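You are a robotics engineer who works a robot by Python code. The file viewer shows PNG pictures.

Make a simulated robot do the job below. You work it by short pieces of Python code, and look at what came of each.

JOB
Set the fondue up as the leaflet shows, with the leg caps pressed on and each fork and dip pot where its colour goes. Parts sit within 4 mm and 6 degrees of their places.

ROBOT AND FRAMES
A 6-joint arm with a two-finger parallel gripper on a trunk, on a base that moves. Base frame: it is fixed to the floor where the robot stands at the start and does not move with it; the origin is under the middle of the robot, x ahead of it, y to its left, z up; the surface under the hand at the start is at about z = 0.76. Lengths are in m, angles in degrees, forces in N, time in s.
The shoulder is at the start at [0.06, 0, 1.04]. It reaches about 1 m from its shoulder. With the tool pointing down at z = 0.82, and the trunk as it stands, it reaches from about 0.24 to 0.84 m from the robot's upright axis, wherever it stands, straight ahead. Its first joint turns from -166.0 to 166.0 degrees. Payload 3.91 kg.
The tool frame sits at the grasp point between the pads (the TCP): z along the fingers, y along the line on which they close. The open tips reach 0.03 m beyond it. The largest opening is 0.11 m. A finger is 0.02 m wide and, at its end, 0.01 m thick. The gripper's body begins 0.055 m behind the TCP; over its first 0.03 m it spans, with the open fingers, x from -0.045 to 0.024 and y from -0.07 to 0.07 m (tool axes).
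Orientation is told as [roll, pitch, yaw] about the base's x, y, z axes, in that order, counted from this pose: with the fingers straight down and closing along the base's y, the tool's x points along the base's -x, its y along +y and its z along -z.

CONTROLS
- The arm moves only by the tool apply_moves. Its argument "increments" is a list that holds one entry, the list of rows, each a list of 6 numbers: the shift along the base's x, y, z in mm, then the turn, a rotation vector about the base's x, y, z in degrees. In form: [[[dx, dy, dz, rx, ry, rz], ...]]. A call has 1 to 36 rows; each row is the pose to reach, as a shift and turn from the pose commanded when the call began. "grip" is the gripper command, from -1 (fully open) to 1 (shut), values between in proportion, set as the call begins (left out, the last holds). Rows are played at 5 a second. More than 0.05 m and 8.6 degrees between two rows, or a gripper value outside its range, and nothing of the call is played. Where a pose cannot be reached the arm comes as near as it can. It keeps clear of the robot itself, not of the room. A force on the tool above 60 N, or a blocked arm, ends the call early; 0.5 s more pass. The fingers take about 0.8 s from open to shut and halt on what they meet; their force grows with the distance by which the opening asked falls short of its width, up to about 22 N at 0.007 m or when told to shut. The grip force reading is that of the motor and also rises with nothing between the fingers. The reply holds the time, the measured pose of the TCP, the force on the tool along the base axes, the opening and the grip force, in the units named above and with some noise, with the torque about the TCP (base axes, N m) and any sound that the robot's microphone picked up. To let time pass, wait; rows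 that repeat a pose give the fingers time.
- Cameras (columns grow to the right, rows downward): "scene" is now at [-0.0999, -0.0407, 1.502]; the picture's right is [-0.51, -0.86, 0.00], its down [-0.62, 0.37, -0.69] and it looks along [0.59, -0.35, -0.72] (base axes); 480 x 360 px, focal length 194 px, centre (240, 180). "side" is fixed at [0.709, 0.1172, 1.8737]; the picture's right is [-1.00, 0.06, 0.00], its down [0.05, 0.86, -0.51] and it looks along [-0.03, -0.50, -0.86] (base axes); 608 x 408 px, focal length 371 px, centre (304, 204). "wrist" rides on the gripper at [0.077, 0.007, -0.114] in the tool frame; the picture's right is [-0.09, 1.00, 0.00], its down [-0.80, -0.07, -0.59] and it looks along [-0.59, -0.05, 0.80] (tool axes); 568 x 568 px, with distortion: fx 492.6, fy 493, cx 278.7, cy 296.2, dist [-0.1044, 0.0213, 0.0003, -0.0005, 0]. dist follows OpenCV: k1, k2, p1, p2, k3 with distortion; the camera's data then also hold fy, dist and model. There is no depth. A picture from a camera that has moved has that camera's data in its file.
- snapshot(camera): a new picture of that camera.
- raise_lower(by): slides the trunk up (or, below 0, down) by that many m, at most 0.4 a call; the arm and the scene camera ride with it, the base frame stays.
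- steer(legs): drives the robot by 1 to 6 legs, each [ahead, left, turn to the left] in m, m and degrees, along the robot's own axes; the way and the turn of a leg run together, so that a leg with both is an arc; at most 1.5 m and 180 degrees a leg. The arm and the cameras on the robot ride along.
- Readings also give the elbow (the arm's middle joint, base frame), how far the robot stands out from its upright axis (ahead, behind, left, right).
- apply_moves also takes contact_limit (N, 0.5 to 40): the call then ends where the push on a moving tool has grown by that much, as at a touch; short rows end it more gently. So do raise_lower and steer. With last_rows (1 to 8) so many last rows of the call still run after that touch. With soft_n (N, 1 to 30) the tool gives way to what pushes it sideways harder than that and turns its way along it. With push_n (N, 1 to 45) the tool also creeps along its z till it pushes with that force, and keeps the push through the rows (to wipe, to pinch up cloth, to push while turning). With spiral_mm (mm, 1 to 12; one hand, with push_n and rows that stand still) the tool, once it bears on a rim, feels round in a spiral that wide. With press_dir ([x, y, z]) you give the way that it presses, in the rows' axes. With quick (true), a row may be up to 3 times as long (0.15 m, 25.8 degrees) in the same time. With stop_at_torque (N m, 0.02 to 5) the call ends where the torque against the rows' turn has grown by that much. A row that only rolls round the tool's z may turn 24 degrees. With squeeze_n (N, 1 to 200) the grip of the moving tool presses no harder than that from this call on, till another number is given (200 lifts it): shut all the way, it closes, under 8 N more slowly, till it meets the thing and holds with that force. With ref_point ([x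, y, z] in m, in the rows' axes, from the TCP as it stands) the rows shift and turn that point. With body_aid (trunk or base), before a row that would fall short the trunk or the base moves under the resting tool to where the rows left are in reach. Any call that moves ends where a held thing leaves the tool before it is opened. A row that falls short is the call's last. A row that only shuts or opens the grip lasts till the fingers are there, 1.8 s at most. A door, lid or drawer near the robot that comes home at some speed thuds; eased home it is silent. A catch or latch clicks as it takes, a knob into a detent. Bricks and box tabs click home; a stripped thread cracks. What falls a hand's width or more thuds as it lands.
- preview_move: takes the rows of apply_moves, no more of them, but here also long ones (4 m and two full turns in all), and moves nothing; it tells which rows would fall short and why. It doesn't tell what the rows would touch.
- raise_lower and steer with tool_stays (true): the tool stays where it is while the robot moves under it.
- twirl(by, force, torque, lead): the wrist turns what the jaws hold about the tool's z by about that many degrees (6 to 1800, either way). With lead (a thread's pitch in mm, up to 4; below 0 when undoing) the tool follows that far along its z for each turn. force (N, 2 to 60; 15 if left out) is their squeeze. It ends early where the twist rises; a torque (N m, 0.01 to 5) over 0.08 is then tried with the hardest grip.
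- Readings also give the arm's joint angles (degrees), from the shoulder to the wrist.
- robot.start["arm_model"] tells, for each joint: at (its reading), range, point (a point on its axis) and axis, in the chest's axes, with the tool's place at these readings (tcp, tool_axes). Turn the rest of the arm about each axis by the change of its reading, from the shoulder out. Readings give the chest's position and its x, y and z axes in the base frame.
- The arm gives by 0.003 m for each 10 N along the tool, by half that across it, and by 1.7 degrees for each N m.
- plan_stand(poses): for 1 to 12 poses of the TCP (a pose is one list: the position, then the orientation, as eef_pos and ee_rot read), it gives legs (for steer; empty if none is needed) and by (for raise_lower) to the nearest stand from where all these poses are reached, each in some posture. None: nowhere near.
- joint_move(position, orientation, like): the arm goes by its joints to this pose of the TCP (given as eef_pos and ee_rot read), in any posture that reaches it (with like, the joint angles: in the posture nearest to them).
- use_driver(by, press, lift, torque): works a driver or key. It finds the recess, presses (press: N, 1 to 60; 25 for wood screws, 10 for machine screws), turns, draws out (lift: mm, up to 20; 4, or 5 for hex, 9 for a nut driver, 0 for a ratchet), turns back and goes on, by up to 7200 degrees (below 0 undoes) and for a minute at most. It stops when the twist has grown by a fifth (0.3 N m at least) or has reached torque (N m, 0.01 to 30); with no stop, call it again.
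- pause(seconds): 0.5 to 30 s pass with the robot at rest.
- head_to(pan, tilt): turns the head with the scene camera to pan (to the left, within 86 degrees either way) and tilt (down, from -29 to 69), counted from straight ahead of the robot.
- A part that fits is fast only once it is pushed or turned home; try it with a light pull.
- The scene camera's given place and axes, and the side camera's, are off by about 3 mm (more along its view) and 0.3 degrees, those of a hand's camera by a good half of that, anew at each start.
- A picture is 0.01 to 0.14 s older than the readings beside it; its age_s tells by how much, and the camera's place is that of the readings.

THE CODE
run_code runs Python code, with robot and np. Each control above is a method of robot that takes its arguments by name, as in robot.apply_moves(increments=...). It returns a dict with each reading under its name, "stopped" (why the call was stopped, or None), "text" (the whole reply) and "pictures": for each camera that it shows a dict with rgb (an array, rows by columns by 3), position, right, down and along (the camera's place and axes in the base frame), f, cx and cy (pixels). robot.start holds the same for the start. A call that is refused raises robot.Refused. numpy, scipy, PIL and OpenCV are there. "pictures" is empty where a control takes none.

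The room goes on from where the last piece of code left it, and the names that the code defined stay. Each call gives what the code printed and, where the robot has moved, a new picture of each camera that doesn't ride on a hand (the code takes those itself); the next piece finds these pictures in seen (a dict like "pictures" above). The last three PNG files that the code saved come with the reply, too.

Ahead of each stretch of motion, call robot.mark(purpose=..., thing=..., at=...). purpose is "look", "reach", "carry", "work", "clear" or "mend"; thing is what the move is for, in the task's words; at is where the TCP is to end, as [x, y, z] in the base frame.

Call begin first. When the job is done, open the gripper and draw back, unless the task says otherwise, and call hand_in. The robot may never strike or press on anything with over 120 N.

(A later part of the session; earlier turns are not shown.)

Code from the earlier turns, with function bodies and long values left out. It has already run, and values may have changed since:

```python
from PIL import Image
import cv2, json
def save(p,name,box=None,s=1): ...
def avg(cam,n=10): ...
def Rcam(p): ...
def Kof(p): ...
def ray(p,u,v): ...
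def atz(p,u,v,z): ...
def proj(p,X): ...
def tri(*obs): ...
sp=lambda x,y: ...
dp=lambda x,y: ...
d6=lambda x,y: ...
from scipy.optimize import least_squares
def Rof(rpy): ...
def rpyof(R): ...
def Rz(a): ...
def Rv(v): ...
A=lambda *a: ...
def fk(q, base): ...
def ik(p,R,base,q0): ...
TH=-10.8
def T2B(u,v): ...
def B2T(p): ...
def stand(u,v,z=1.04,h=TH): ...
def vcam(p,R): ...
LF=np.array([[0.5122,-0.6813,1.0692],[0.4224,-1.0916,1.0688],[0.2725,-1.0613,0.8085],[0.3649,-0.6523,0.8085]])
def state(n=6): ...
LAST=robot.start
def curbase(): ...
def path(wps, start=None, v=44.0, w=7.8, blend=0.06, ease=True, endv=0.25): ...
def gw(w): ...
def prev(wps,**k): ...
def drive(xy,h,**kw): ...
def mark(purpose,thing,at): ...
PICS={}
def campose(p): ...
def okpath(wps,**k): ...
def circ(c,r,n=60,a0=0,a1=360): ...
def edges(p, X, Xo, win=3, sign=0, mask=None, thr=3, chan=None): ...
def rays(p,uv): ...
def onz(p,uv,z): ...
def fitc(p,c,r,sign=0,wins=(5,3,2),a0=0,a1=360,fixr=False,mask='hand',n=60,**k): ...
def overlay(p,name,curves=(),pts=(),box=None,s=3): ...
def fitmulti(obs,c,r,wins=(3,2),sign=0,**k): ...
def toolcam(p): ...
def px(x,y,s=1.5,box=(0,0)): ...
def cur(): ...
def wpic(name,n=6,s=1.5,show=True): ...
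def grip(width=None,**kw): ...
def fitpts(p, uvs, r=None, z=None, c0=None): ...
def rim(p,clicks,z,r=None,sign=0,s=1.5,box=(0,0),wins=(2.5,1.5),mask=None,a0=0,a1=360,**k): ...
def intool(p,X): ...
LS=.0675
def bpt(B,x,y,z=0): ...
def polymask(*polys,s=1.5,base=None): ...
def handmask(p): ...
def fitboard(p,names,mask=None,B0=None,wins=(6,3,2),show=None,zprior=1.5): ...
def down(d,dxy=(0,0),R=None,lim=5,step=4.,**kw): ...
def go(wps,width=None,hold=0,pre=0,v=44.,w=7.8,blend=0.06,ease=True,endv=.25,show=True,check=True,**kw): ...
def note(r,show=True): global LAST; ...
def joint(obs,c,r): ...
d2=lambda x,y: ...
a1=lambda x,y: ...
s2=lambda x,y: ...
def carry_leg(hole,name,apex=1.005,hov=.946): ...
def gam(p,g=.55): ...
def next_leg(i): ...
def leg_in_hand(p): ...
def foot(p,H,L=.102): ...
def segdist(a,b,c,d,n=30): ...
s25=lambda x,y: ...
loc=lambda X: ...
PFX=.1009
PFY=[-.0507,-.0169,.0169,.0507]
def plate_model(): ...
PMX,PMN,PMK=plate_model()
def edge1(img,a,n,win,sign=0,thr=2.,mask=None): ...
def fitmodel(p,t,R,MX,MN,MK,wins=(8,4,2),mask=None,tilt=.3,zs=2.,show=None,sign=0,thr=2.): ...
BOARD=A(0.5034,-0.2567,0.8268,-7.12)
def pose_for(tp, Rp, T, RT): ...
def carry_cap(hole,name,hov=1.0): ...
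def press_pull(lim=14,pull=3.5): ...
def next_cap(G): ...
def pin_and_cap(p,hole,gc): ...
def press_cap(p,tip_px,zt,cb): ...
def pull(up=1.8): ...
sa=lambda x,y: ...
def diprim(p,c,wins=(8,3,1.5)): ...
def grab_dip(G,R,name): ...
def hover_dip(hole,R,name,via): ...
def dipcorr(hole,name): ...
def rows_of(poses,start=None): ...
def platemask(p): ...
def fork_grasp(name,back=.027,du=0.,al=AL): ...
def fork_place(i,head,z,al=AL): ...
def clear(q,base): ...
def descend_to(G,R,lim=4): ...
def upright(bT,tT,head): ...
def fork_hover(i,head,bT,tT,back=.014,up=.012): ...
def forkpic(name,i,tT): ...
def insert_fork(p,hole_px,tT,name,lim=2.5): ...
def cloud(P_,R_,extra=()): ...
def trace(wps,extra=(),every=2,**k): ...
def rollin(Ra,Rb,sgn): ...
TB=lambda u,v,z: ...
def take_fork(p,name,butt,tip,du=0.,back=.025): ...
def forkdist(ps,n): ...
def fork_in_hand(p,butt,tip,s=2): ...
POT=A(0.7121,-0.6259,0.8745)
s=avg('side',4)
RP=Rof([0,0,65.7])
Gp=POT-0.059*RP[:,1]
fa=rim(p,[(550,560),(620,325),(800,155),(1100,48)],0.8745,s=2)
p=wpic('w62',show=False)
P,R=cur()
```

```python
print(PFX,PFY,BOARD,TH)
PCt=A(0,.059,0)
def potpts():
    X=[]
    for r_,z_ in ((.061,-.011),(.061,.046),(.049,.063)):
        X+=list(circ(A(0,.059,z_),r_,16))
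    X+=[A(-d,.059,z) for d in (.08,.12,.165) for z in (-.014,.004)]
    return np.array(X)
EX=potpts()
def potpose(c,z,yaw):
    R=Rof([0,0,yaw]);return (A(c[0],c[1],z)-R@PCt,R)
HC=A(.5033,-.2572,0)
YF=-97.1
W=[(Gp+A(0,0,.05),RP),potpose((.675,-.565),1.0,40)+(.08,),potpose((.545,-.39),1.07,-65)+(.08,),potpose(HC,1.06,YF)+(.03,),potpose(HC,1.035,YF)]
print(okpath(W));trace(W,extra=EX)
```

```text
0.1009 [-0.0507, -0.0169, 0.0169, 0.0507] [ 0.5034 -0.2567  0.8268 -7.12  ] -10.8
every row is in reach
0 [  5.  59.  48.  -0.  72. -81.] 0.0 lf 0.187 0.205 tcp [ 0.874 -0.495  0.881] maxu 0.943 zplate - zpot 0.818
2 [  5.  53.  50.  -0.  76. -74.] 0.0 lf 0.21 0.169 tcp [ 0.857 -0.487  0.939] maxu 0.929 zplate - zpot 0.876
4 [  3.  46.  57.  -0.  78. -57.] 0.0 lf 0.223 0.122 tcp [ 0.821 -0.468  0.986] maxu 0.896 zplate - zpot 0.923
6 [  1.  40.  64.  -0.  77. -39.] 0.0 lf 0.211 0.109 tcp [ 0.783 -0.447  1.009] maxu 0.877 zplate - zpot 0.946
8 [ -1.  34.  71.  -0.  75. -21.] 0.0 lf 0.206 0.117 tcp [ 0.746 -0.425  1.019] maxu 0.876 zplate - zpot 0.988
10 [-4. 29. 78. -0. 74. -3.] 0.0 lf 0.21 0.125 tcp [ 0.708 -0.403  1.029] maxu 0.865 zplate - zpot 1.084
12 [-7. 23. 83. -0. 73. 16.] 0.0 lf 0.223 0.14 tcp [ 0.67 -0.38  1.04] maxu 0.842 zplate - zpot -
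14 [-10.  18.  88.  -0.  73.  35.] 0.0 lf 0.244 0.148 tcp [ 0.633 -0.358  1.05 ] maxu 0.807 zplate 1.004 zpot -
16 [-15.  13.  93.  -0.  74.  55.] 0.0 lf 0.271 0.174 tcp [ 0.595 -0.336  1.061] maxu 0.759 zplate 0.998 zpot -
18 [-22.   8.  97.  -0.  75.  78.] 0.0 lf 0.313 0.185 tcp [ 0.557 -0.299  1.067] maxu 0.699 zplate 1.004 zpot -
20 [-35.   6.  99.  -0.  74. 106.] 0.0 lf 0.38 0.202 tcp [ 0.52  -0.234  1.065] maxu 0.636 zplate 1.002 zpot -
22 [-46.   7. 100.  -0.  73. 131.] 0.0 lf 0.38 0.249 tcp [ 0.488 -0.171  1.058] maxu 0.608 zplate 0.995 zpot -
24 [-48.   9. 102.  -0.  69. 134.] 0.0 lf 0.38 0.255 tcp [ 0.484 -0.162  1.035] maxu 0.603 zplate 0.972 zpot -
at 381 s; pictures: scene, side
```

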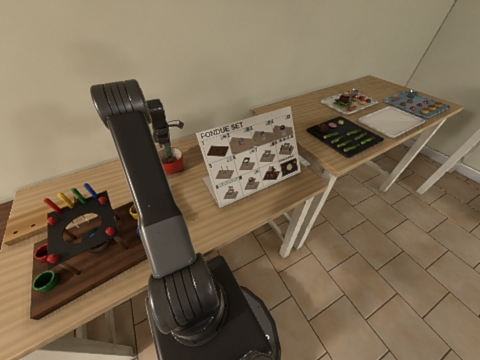

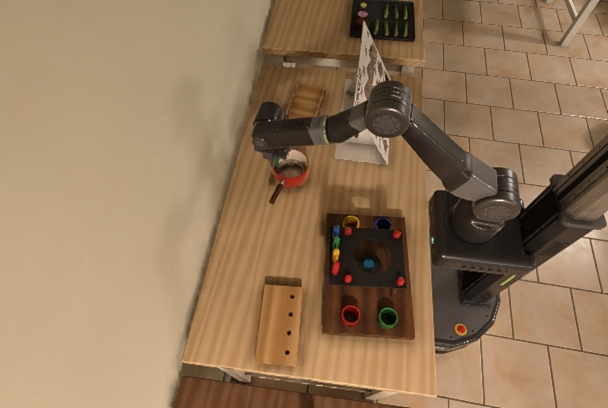

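```python
mark('carry','fondue pot',A(0.4447,-0.2499,0.9765))
P,R=cur()
r=go([(P+A(-.002,.002,.05),RP)],v=30)
p=wpic('w63',show=False)
a=PICS['w62']['rgb'][:380].astype(int);b=p['rgb'][:380].astype(int)
Image.fromarray(((a+b)//2).astype(np.uint8)).resize((1136,760),Image.BICUBIC).save('mix.png')
save(p,'w63.png',(0,0,568,380),2)
```

```text
t 382.0 p [0.7647, -0.6482, 0.9144] rot [-0.1, -0.4, 65.5] F [-0.2, -0.2, -4.6] M [-0.21, -0.25, 0.03] w 0.0022 gf 21.8 stop
at 382 s; pictures: scene, side, mix.png, w63.png
```

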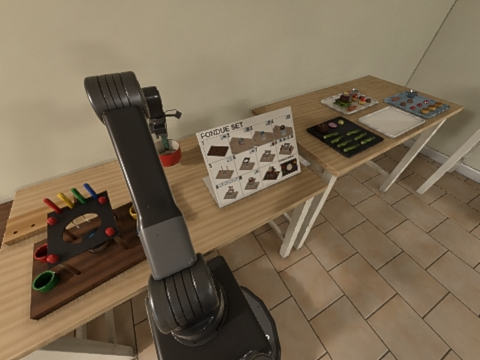

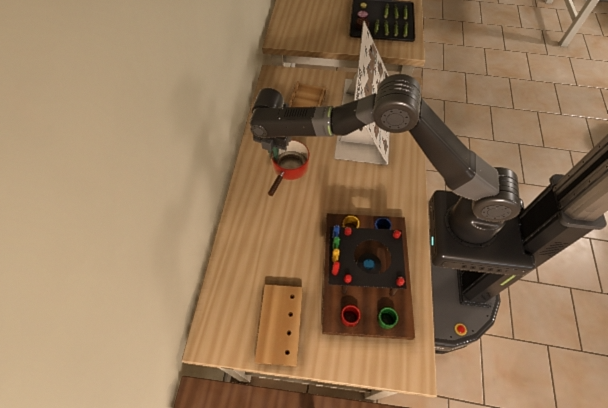

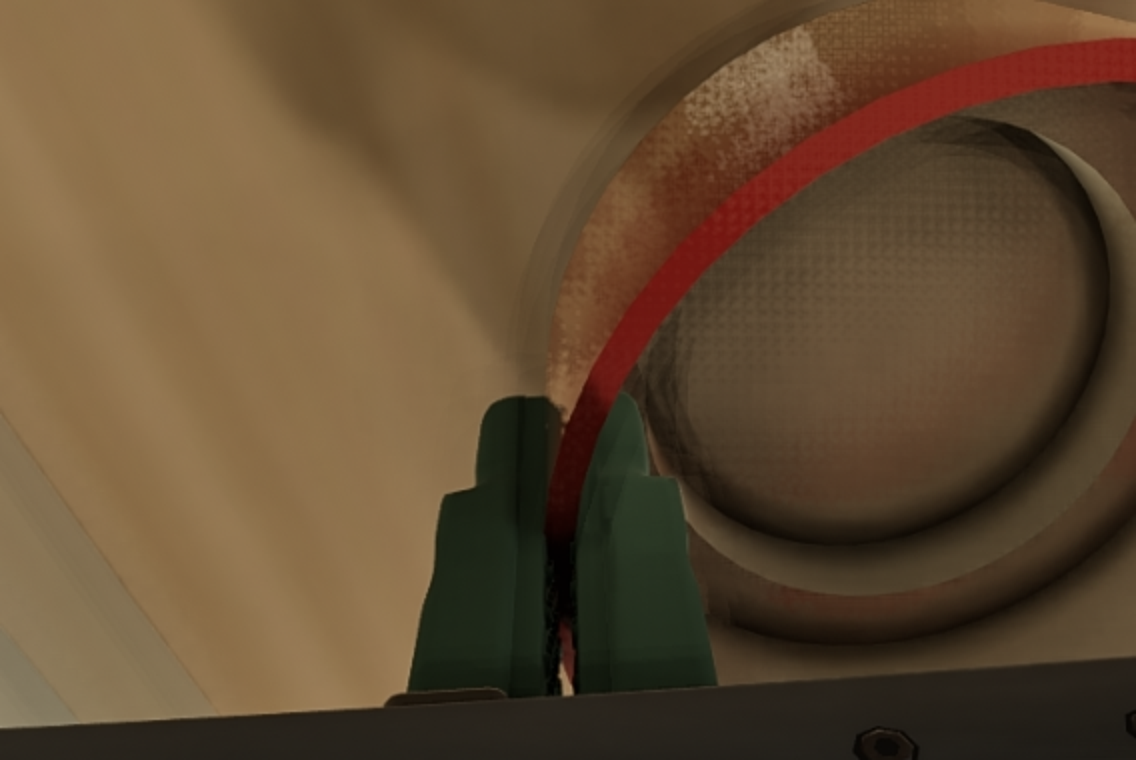

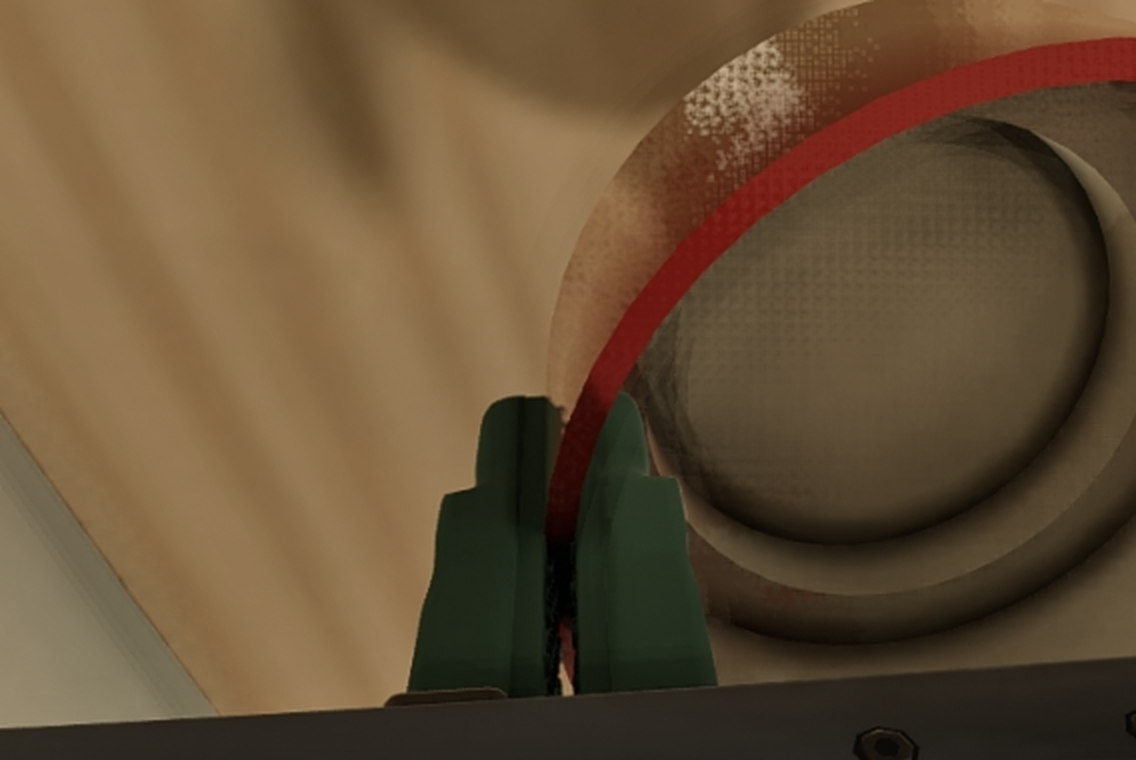

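```python
W=[potpose((.675,-.565),1.01,40)+(.08,),potpose((.545,-.39),1.082,-65)+(.08,),potpose(HC,1.065,YF)+(.03,),potpose(HC,1.025,YF)]
trace(W,extra=EX,v=36,w=6.5)
r=go(W,v=36,w=6.5)
p=wpic('w64',show=False);save(gam(p,.7),'w64.png',(0,0,568,380),2)
```

```text
0 [  5.  56.  48.   0.  76. -79.] 0.0 lf 0.201 0.186 tcp [ 0.867 -0.491  0.923] maxu 0.937 zplate - zpot 0.86
2 [  4.  50.  53.   0.  77. -67.] 0.0 lf 0.224 0.147 tcp [ 0.842 -0.479  0.964] maxu 0.916 zplate - zpot 0.901
4 [  3.  44.  57.   0.  79. -53.] 0.0 lf 0.222 0.118 tcp [ 0.813 -0.464  1.   ] maxu 0.887 zplate - zpot 0.937
6 [  1.  39.  63.  -0.  78. -39.] 0.0 lf 0.215 0.113 tcp [ 0.782 -0.447  1.019] maxu 0.877 zplate - zpot 0.956
8 [ -1.  34.  69.  -0.  77. -24.] 0.0 lf 0.21 0.118 tcp [ 0.751 -0.428  1.028] maxu 0.877 zplate - zpot 0.997
10 [-3. 30. 75. -0. 76. -9.] 0.0 lf 0.213 0.129 tcp [ 0.72  -0.41   1.037] maxu 0.87 zplate - zpot 1.092
12 [-5. 25. 79. -0. 75.  6.] 0.0 lf 0.221 0.13 tcp [ 0.689 -0.392  1.045] maxu 0.855 zplate - zpot -
14 [-8. 21. 84. -0. 75. 22.] 0.0 lf 0.235 0.148 tcp [ 0.659 -0.373  1.054] maxu 0.833 zplate - zpot -
16 [-11.  17.  88.  -0.  75.  37.] 0.0 lf 0.253 0.153 tcp [ 0.628 -0.355  1.063] maxu 0.802 zplate 1.017 zpot -
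18 [-14.  12.  91.  -0.  76.  54.] 0.0 lf 0.276 0.175 tcp [ 0.597 -0.337  1.072] maxu 0.762 zplate 1.009 zpot -
20 [-20.   9.  95.  -0.  77.  72.] 0.0 lf 0.307 0.189 tcp [ 0.566 -0.31   1.077] maxu 0.714 zplate 1.014 zpot -
22 [-29.   6.  97.  -0.  76.  94.] 0.0 lf 0.353 0.187 tcp [ 0.535 -0.264  1.076] maxu 0.659 zplate 1.013 zpot -
24 [-40.   6.  99.  -0.  75. 118.] 0.0 lf 0.379 0.223 tcp [ 0.505 -0.204  1.07 ] maxu 0.622 zplate 1.007 zpot -
26 [-48.   8. 100.  -0.  72. 134.] 0.0 lf 0.379 0.254 tcp [ 0.485 -0.164  1.049] maxu 0.604 zplate 0.986 zpot -
28 [-48.  10. 103.  -0.  67. 135.] 0.0 lf 0.379 0.254 tcp [ 0.484 -0.162  1.025] maxu 0.603 zplate 0.962 zpot -
t 388.6 p [0.4451, -0.2475, 1.0242] rot [0.0, 0.4, -96.5] F [0.2, 0.4, -4.3] M [0.14, 0.27, 0.01] w 0.0022 gf 21.4 stop
at 389 s; pictures: scene, side, w64.png
```

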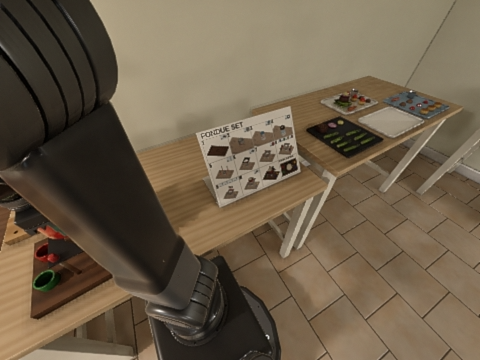

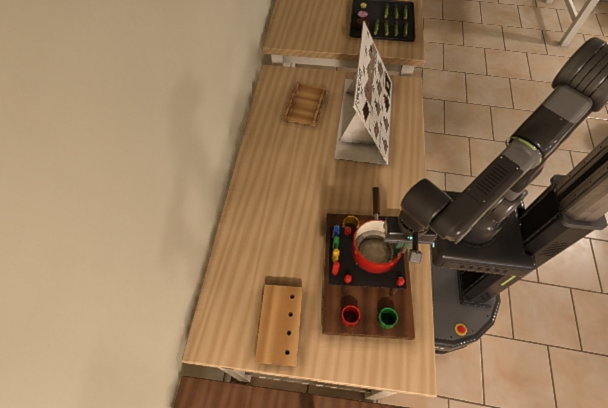

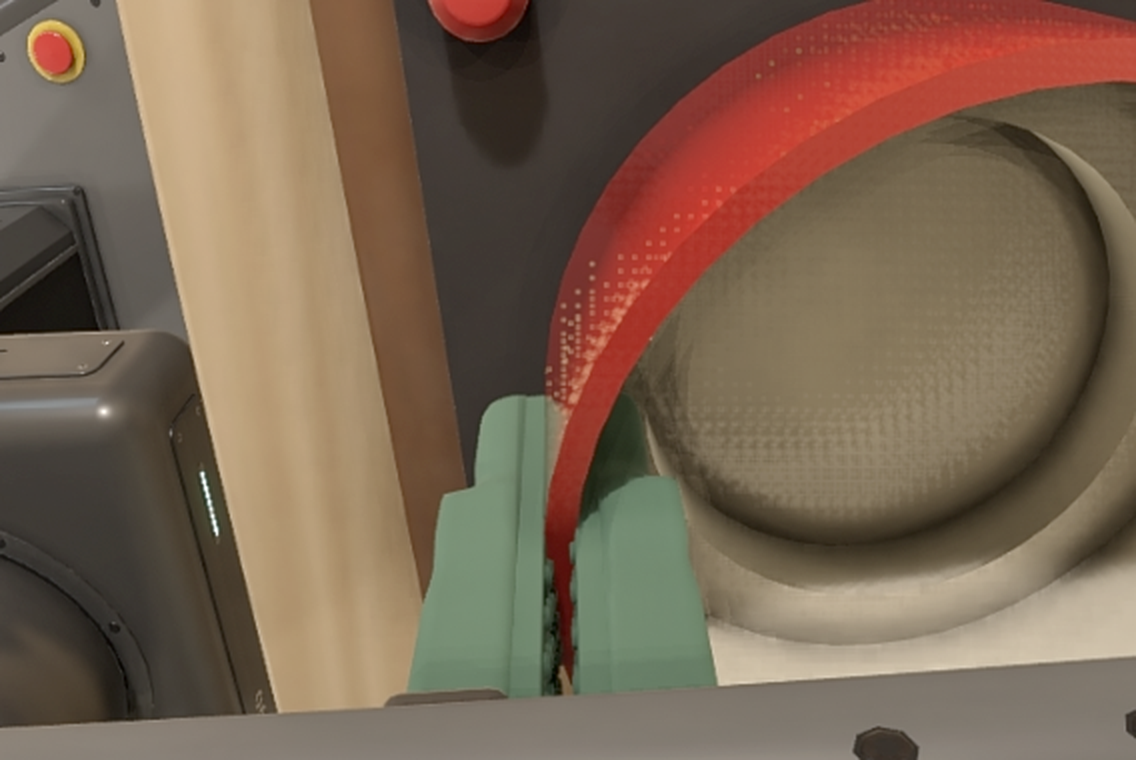

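```python
p0,p1,p3,p4=PICS['w60'],PICS['w61'],PICS['w63'],PICS['w64']
# circles in w60 and w61 (pot standing)
C={'out':(0.8745,[(562,290),(700,52),(1100,392),(830,560),(1040,20)],[(550,560),(620,325),(800,155),(1100,48)],[(548,520),(620,316),(800,147),(1100,40)]),
   'in':(0.8745,[(582,290),(830,547),(1120,200)],[(581,560),(660,335),(850,172),(1100,92)],[(582,510),(660,328),(850,165),(1100,84)]),
   'floor':(0.805,[(632,240),(770,375),(957,190),(830,50)],[(840,548),(1110,290),(1030,135),(1020,470)],[(840,545),(1108,285),(1030,131),(700,490)]),
   'step':(0.822,[(780,443),(1033,190),(950,377),(610,345)],[(860,648),(1000,615),(1120,535)],[(860,645),(1000,612),(1120,531),(730,625)])}
EE={}
for k,(z,a,b,c) in C.items():
    out=[]
    for p_,cl,zz in ((p0,a,z),(p1,b,z),(p3,c,z+.0505)):
        f=rim(p_,cl,zz,s=2,wins=(3,2,1.5),mask=handmask(p_))
        out.append(f['e']);print(k,f['c'],round(f['r'],4),round(f['sd'],2),f['n'])
    EE[k]=out
for i,p_ in enumerate((p0,p1,p3)): overlay(gam(p_,.7),f'o{i}.png',pts=[EE[k][i] for k in EE],s=2)
```

```text
out [ 0.7119 -0.6256  0.8745] 0.0611 0.04 57
out [ 0.7125 -0.6271  0.8745] 0.0607 0.04 25
out [ 0.7112 -0.6257  0.925 ] 0.0605 0.04 19
in [ 0.7119 -0.6256  0.8745] 0.0572 0.06 71
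in [ 0.7126 -0.6271  0.8745] 0.0567 0.04 25
in [ 0.7113 -0.6266  0.925 ] 0.0557 0.05 16
floor [ 0.712  -0.6255  0.805 ] 0.0442 0.11 76
floor [ 0.7117 -0.6274  0.805 ] 0.0431 0.15 44
floor [ 0.7119 -0.6243  0.8555] 0.0434 0.14 58
step [ 0.712  -0.6254  0.822 ] 0.0572 0.08 62
step [ 0.7124 -0.6268  0.822 ] 0.0572 0.09 32
step [ 0.712  -0.6244  0.8725] 0.0566 0.1 36
at 389 s; pictures: o0.png, o1.png, o2.png
```

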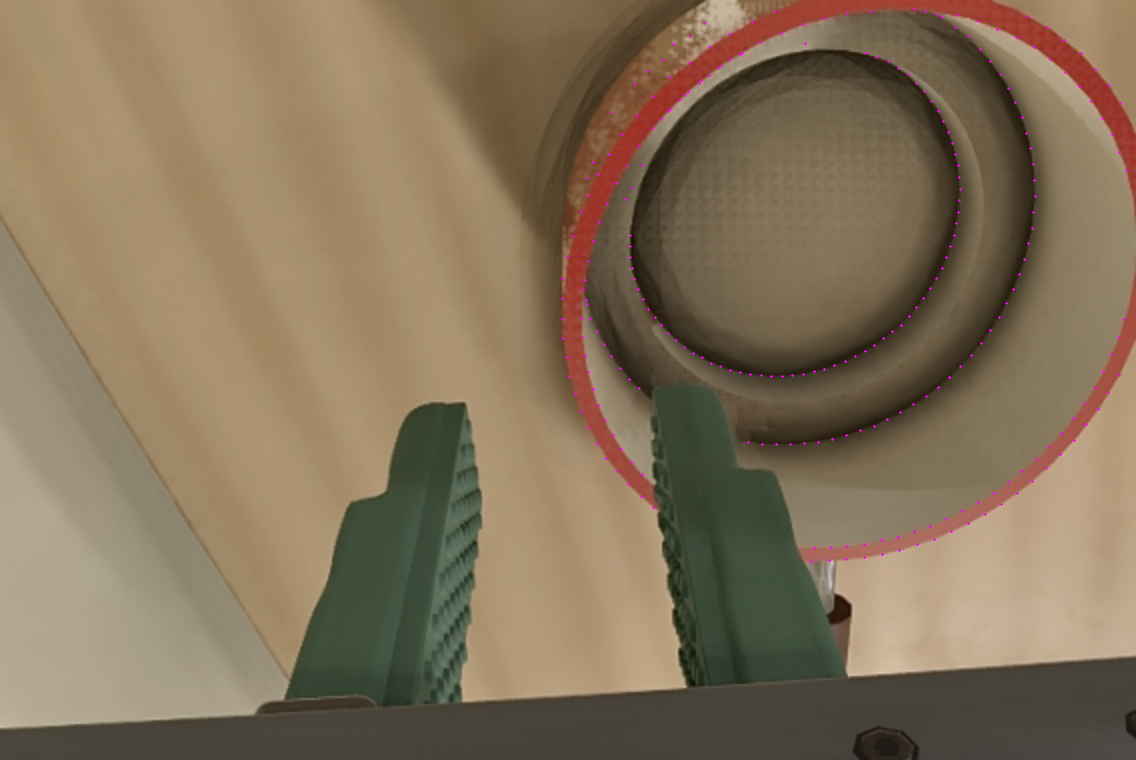

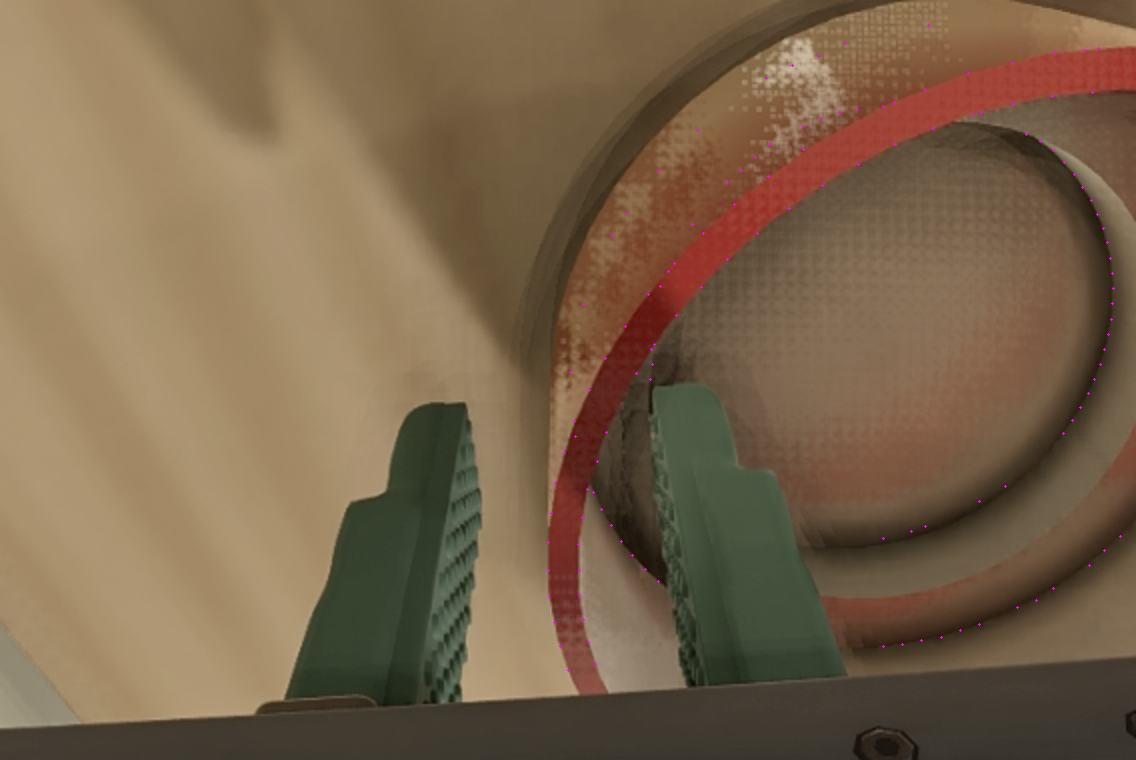

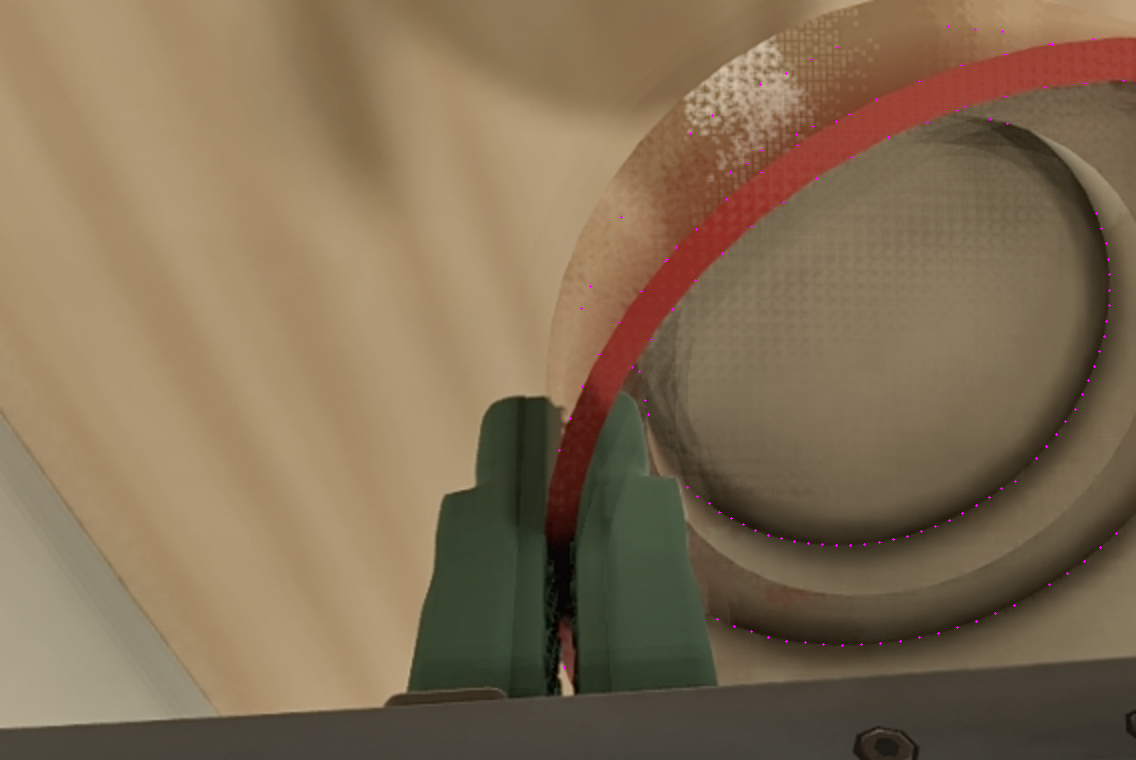

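```python
MOD={'out':(0.0611,0.0735),'in':(0.0572,0.0735),'floor':(0.0442,0.004),'step':(0.0572,0.021)}  # r, height over foot bottom
def fitpot(p_,E,tilt=1.):
    P_,R_=p_['tcp']
    def res(x):
        Rp=R_@Rv([x[3],x[4],0]);c=P_+R_@(A(0,.059,.0626)+x[:3]/1000);n=-Rp[:,2];o=[]
        for k,(r_,h) in MOD.items():
            cc=c+n*h
            for e in E[k]:
                o_,d=ray(p_,*e);Q=o_+d*((cc-o_)@n)/(d@n);o.append((np.linalg.norm(Q-cc)-r_)*1000)
        return np.r_[o,x[3:]/tilt*.1]
    s=least_squares(res,np.zeros(5),loss='cauchy',f_scale=.15)
    print('foot in tool',A(0,.059,.0626)+s.x[:3]/1000,'tilt',s.x[3:],'sd',np.median(abs(s.fun)))
    return A(0,.059,.0626)+s.x[:3]/1000,s.x[3:]
FT1,_=fitpot(p1,{k:EE[k][1] for k in EE})
FT,TL=fitpot(p3,{k:EE[k][2] for k in EE})
P,R=cur();print('foot now',P+R@FT, rpyof(R))
# plate
pm=np.zeros((568,568),np.uint8);cv2.fillPoly(pm,[np.array([(268,200),(272,140),(300,75),(350,25),(420,-5),(568,-5),(568,400),(200,400),(215,240),(236,195)],np.int32)],1)
t,Rp=fitmodel(p4,A(.503,-.2575,.9305),Rz(-7.12),PMX,PMN,PMK,mask=pm,show='o.png')
print(set(PMK));print(PMX.min(0),PMX.max(0))
```

```text
foot in tool [-0.0009  0.0591  0.0636] tilt [ 0.005  -0.1931] sd 0.08465243451670143
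foot in tool [-0.001   0.0589  0.0647] tilt [ 0.0016 -0.5566] sd 0.1683647513538583
foot now [ 0.5035 -0.2553  0.9599] [  0.0616   0.3886 -96.5171]
fit [ 0.5054 -0.2298  0.9305] [-0.     -0.     -6.8618] sd px 0.04 {np.str_('E'): (21, -0.0)}
{np.str_('S'), np.str_('E'), np.str_('F'), np.str_('C'), np.str_('L')}
[-0.0842 -0.084   0.    ] [0.1167 0.084  0.    ]
at 389 s; pictures: o.png
```

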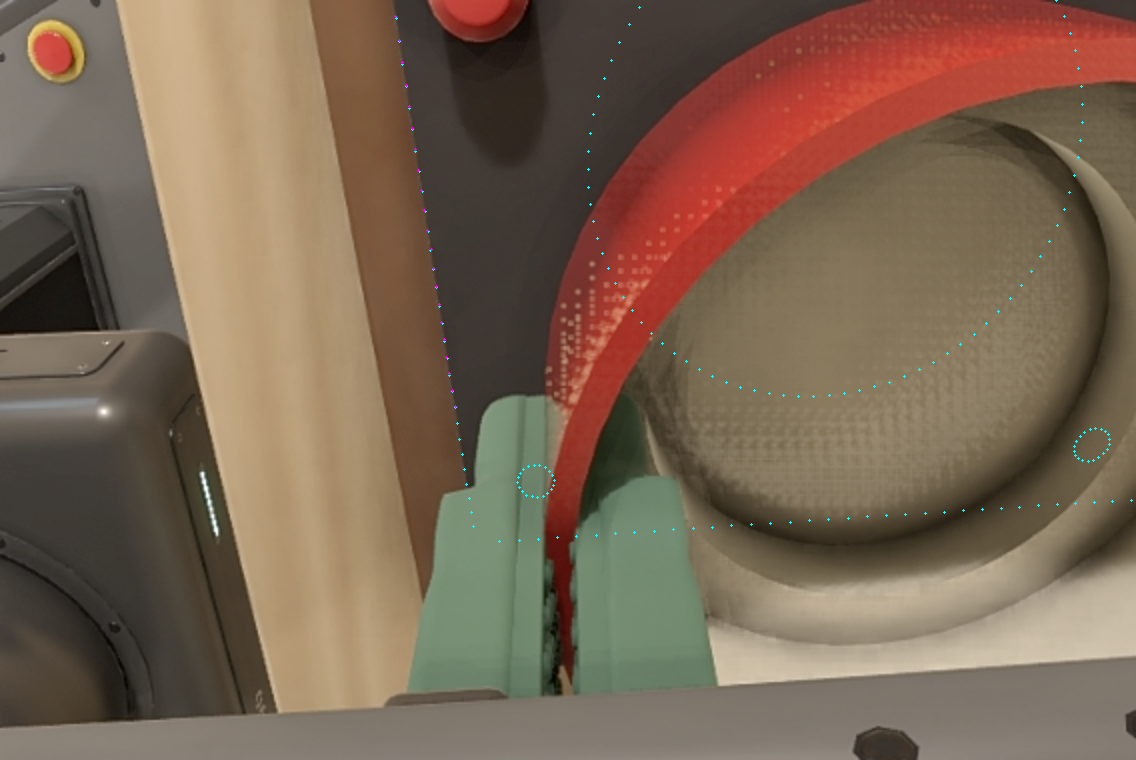

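```python
save(gam(p4,.7),'c.png',(200,0,290,45),10)
for z in (.9305,.933,.936):
    f=rim(p4,[(430,5),(447,31),(480,41),(512,28),(527,3)],z,s=2,wins=(2.5,1.5),mask=handmask(p4))
    print(z,f['c'],f['r'],f['sd'],f['n'], 'hole from cap', f['c'][:2]-(Rz(-7.0)@A(-LS,LS,0))[:2])
f2=rim(p4,[(441,3),(455,21),(480,27),(505,17),(514,2)],.947,s=2,wins=(2,1.5),mask=handmask(p4));print(f2['c'],f2['r'],f2['sd'],f2['n'],f2['c'][:2]-(Rz(-7.0)@A(-LS,LS,0))[:2])
overlay(gam(p4,.7),'o.png',pts=[f['e'],f2['e']],box=(200,0,290,45),s=10)
print('edge: board x of plate centre',((t-A(.5034,-.2567,0))@Rz(-6.86))[:2])
```

```text
0.9305 [ 0.4423 -0.1834  0.9305] 0.009640233256351658 0.025957644231362764 34 hole from cap [ 0.5011 -0.2587]
0.933 [ 0.4425 -0.1833  0.933 ] 0.009523966682700774 0.025641784547046978 34 hole from cap [ 0.5013 -0.2585]
0.936 [ 0.4428 -0.1832  0.936 ] 0.009384447739978726 0.02526286718299367 34 hole from cap [ 0.5015 -0.2584]
[ 0.4433 -0.1827  0.947 ] 0.006059679219426668 0.03728692325381984 28 [ 0.5021 -0.2579]
edge: board x of plate centre [-0.0012  0.027 ]
at 389 s; pictures: c.png, o.png
```

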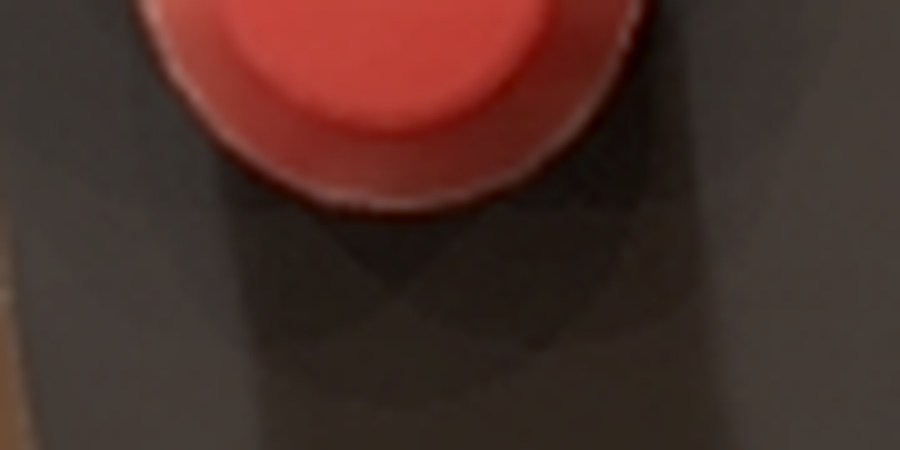

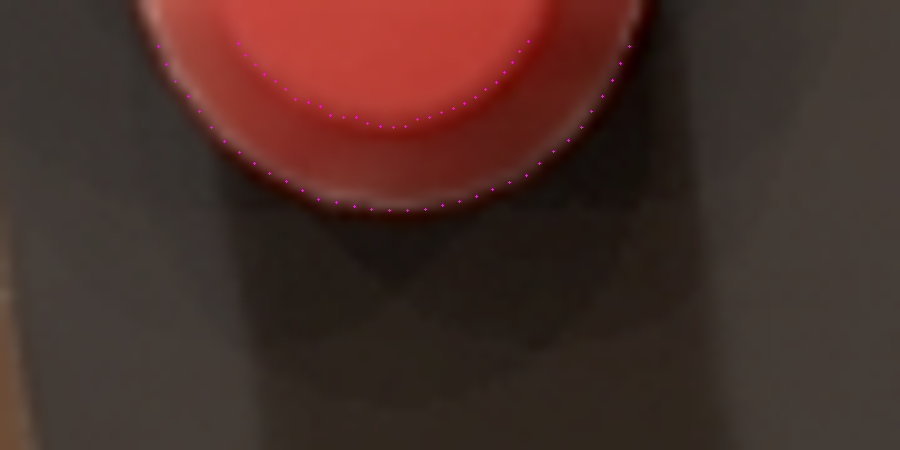

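```python
HOLE=A(.502,-.2581,.9305)
RF=Rof([0,0,-96.9])
Pt=HOLE+A(0,0,.006)-RF@FT
print(Pt)
r=go([(Pt+A(0,0,.01),RF),(Pt,RF)],v=14)
p=wpic('w65',show=False);P,R=cur();print('foot',P+R@FT,rpyof(R))
t,Rp=fitmodel(p,A(.502,-.2581,.9305),Rz(-7.),PMX,PMN,PMK,mask=pm,show='o.png')
print('plate x off',((t-HOLE)@Rp)[0])
```

```text
[ 0.4437 -0.2501  1.0012]
t 390.4 p [0.4438, -0.2522, 1.0018] rot [-0.2, 0.1, -97.1] F [-0.1, -0.5, -4.9] M [0.12, 0.26, -0.03] w 0.0022 gf 22.2 stop 
foot [ 0.5021 -0.2603  0.9369] [ -0.1358   0.0926 -97.0785]
fit [ 0.5015 -0.2577  0.9305] [-0.     -0.     -6.9678] sd px 0.06 {np.str_('E'): (20, -0.0)}
plate x off -0.0005468873983138805
at 390 s; pictures: scene, side, o.png
```

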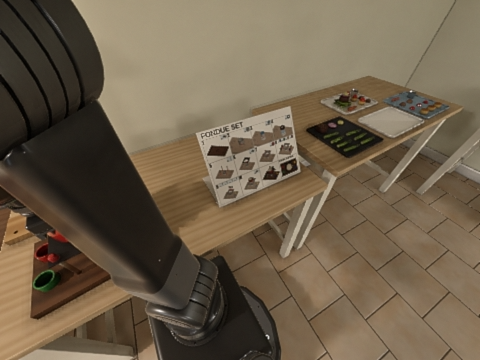

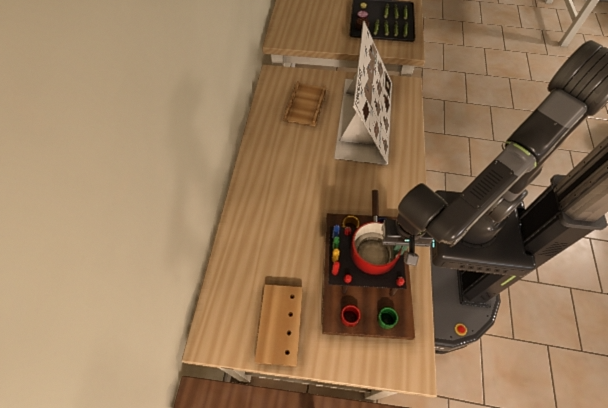

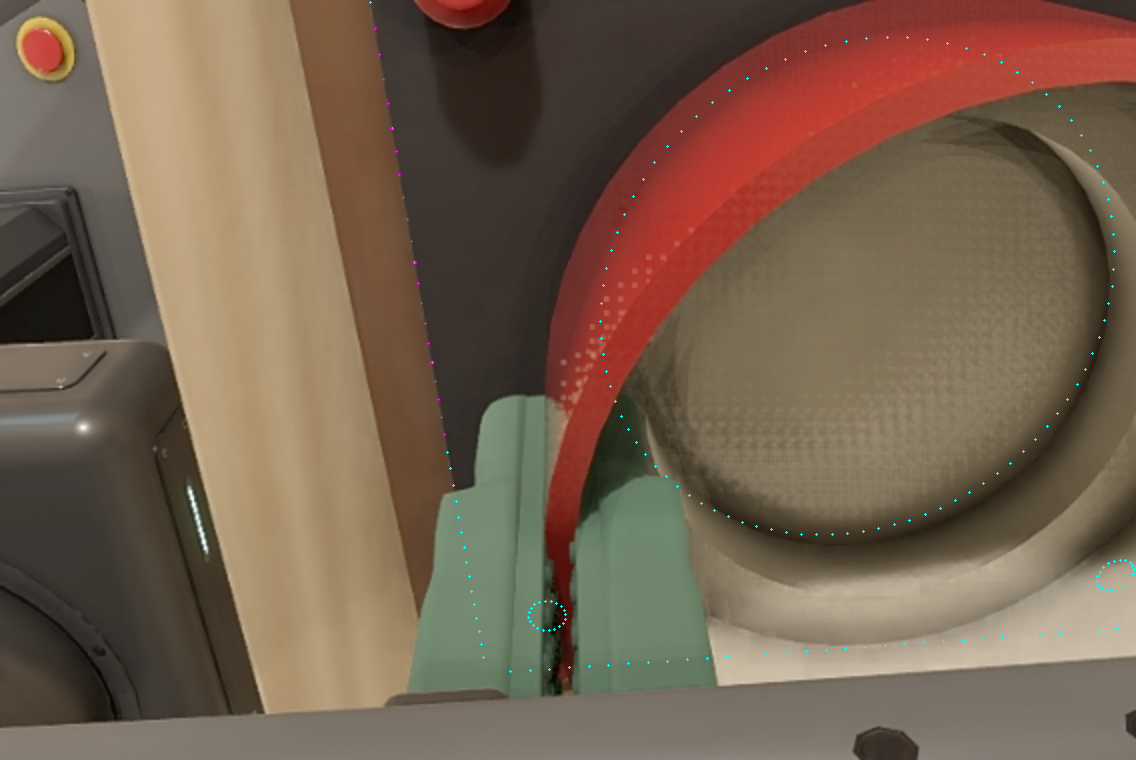

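```python
f=rim(p,[(417,3),(436,22),(465,29),(494,20),(509,2)],.936,r=0.00938,s=2,wins=(2.5,1.5),mask=handmask(p))
print(f['c'],f['sd'],f['n'],'hole from cap', f['c'][:2]-(Rz(-7.0)@A(-LS,LS,0))[:2])
print(P+R@FT, P+R@FT1)
```

```text
[ 0.442  -0.183   0.9351] 0.017678604524137484 24 hole from cap [ 0.5008 -0.2582]
[ 0.5021 -0.2603  0.9369] [ 0.5024 -0.2602  0.938 ]
at 390 s; pictures: none, as the robot has not moved
```

```python
r=down(0.028,dxy=(-.0007,.0019),lim=4,step=2.5)
p=wpic('w66',show=False);P,R=cur();print('foot',P+R@FT,rpyof(R))
save(gam(p,.7),'w66.png',(0,0,568,380),2)
```

```text
t 393.4 p [0.443, -0.2497, 0.9785] rot [-0.1, 0.0, -97.2] F [-0.5, -0.1, -4.8] M [0.19, 0.22, -0.02] w 0.0022 gf 22.3 stop stopped in row 12: the force on the tool changed by as much as was ask
foot [ 0.5022 -0.2586  0.9131] [ -0.04    -0.0283 -97.1412]
at 393 s; pictures: scene, side, w66.png
```

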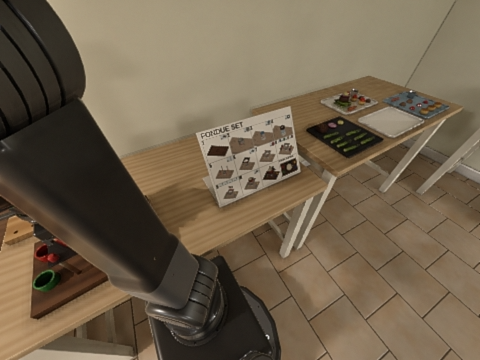

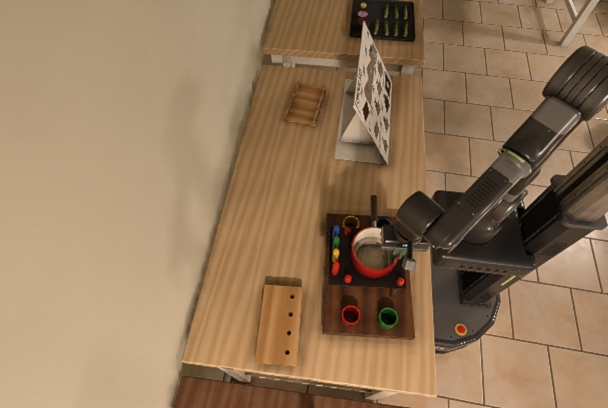

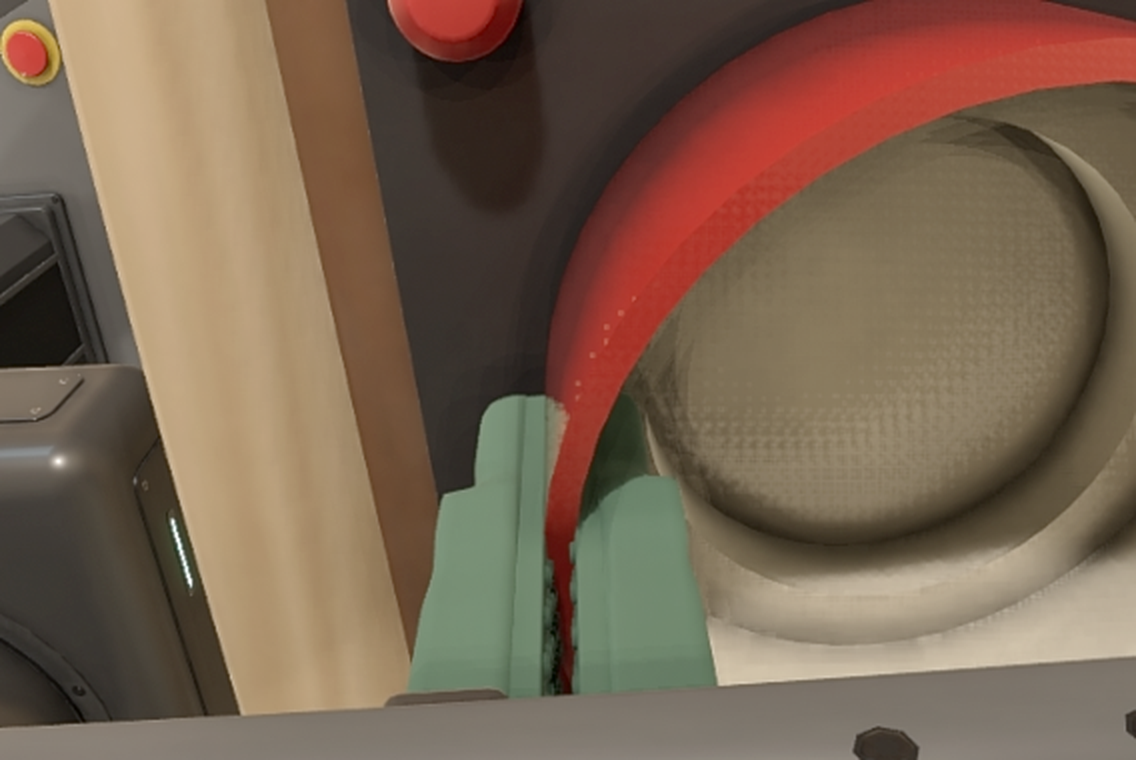

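```python
r=note(robot.apply_moves(increments=[[[0,0,-.7,0,0,0],[0,0,-1.3,0,0,0]]]))
P,R=cur();print('foot',P+R@FT,rpyof(R))
```

```text
t 393.9 p [0.4426, -0.2496, 0.9783] rot [0.0, 0.1, -97.2] F [0.8, -0.7, -2.1] M [0.19, 0.2, 0.0] w 0.0022 gf 22.4 stop 
foot [ 0.5016 -0.2579  0.9133] [  0.0786   0.0663 -97.1515]
at 394 s; pictures: scene, side
```

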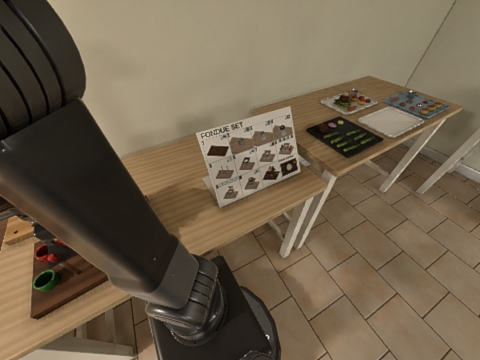

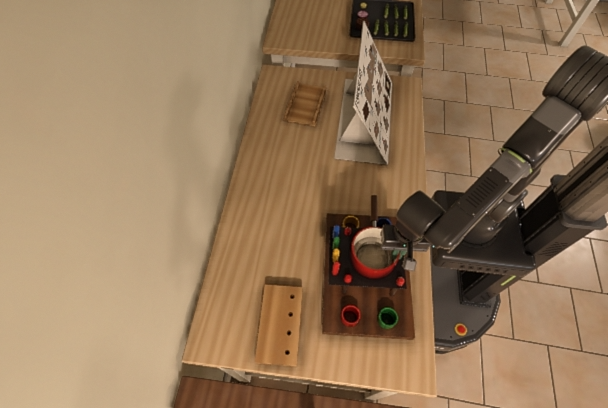

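```python
P,R=cur()
END=bpt(BOARD,-.06,.075,0);END[2]=1.17
W=[(P+A(0,0,.085),RF,.03),(END,RF)]
print(okpath(W))
mark('clear','fondue pot',END)
r=grip(0.028)
p=wpic('w67',show=False);save(gam(p,.7),'w67.png',(0,0,568,380),2)
if r['width']>0.02:
    r=go(W)
    p=wpic('w68',show=False);save(gam(p,.7),'w68.png',(0,0,568,380),2)
```

```text
every row is in reach
t 394.7 p [0.4437, -0.2492, 0.9766] rot [-0.2, -0.3, -97.1] F [-0.3, 0.0, 0.0] M [0.01, -0.01, -0.02] w 0.0283 gf 0.0 stop 
    ['mean force: [0.27, 0.14, 0.17]']
t 396.8 p [0.4502, -0.1727, 1.1691] rot [-0.1, -0.1, -97.1] F [0.4, -0.2, 0.3] M [-0.01, -0.02, 0.0] w 0.0283 gf 0.1 stop
at 397 s; pictures: scene, side, w67.png, w68.png
```

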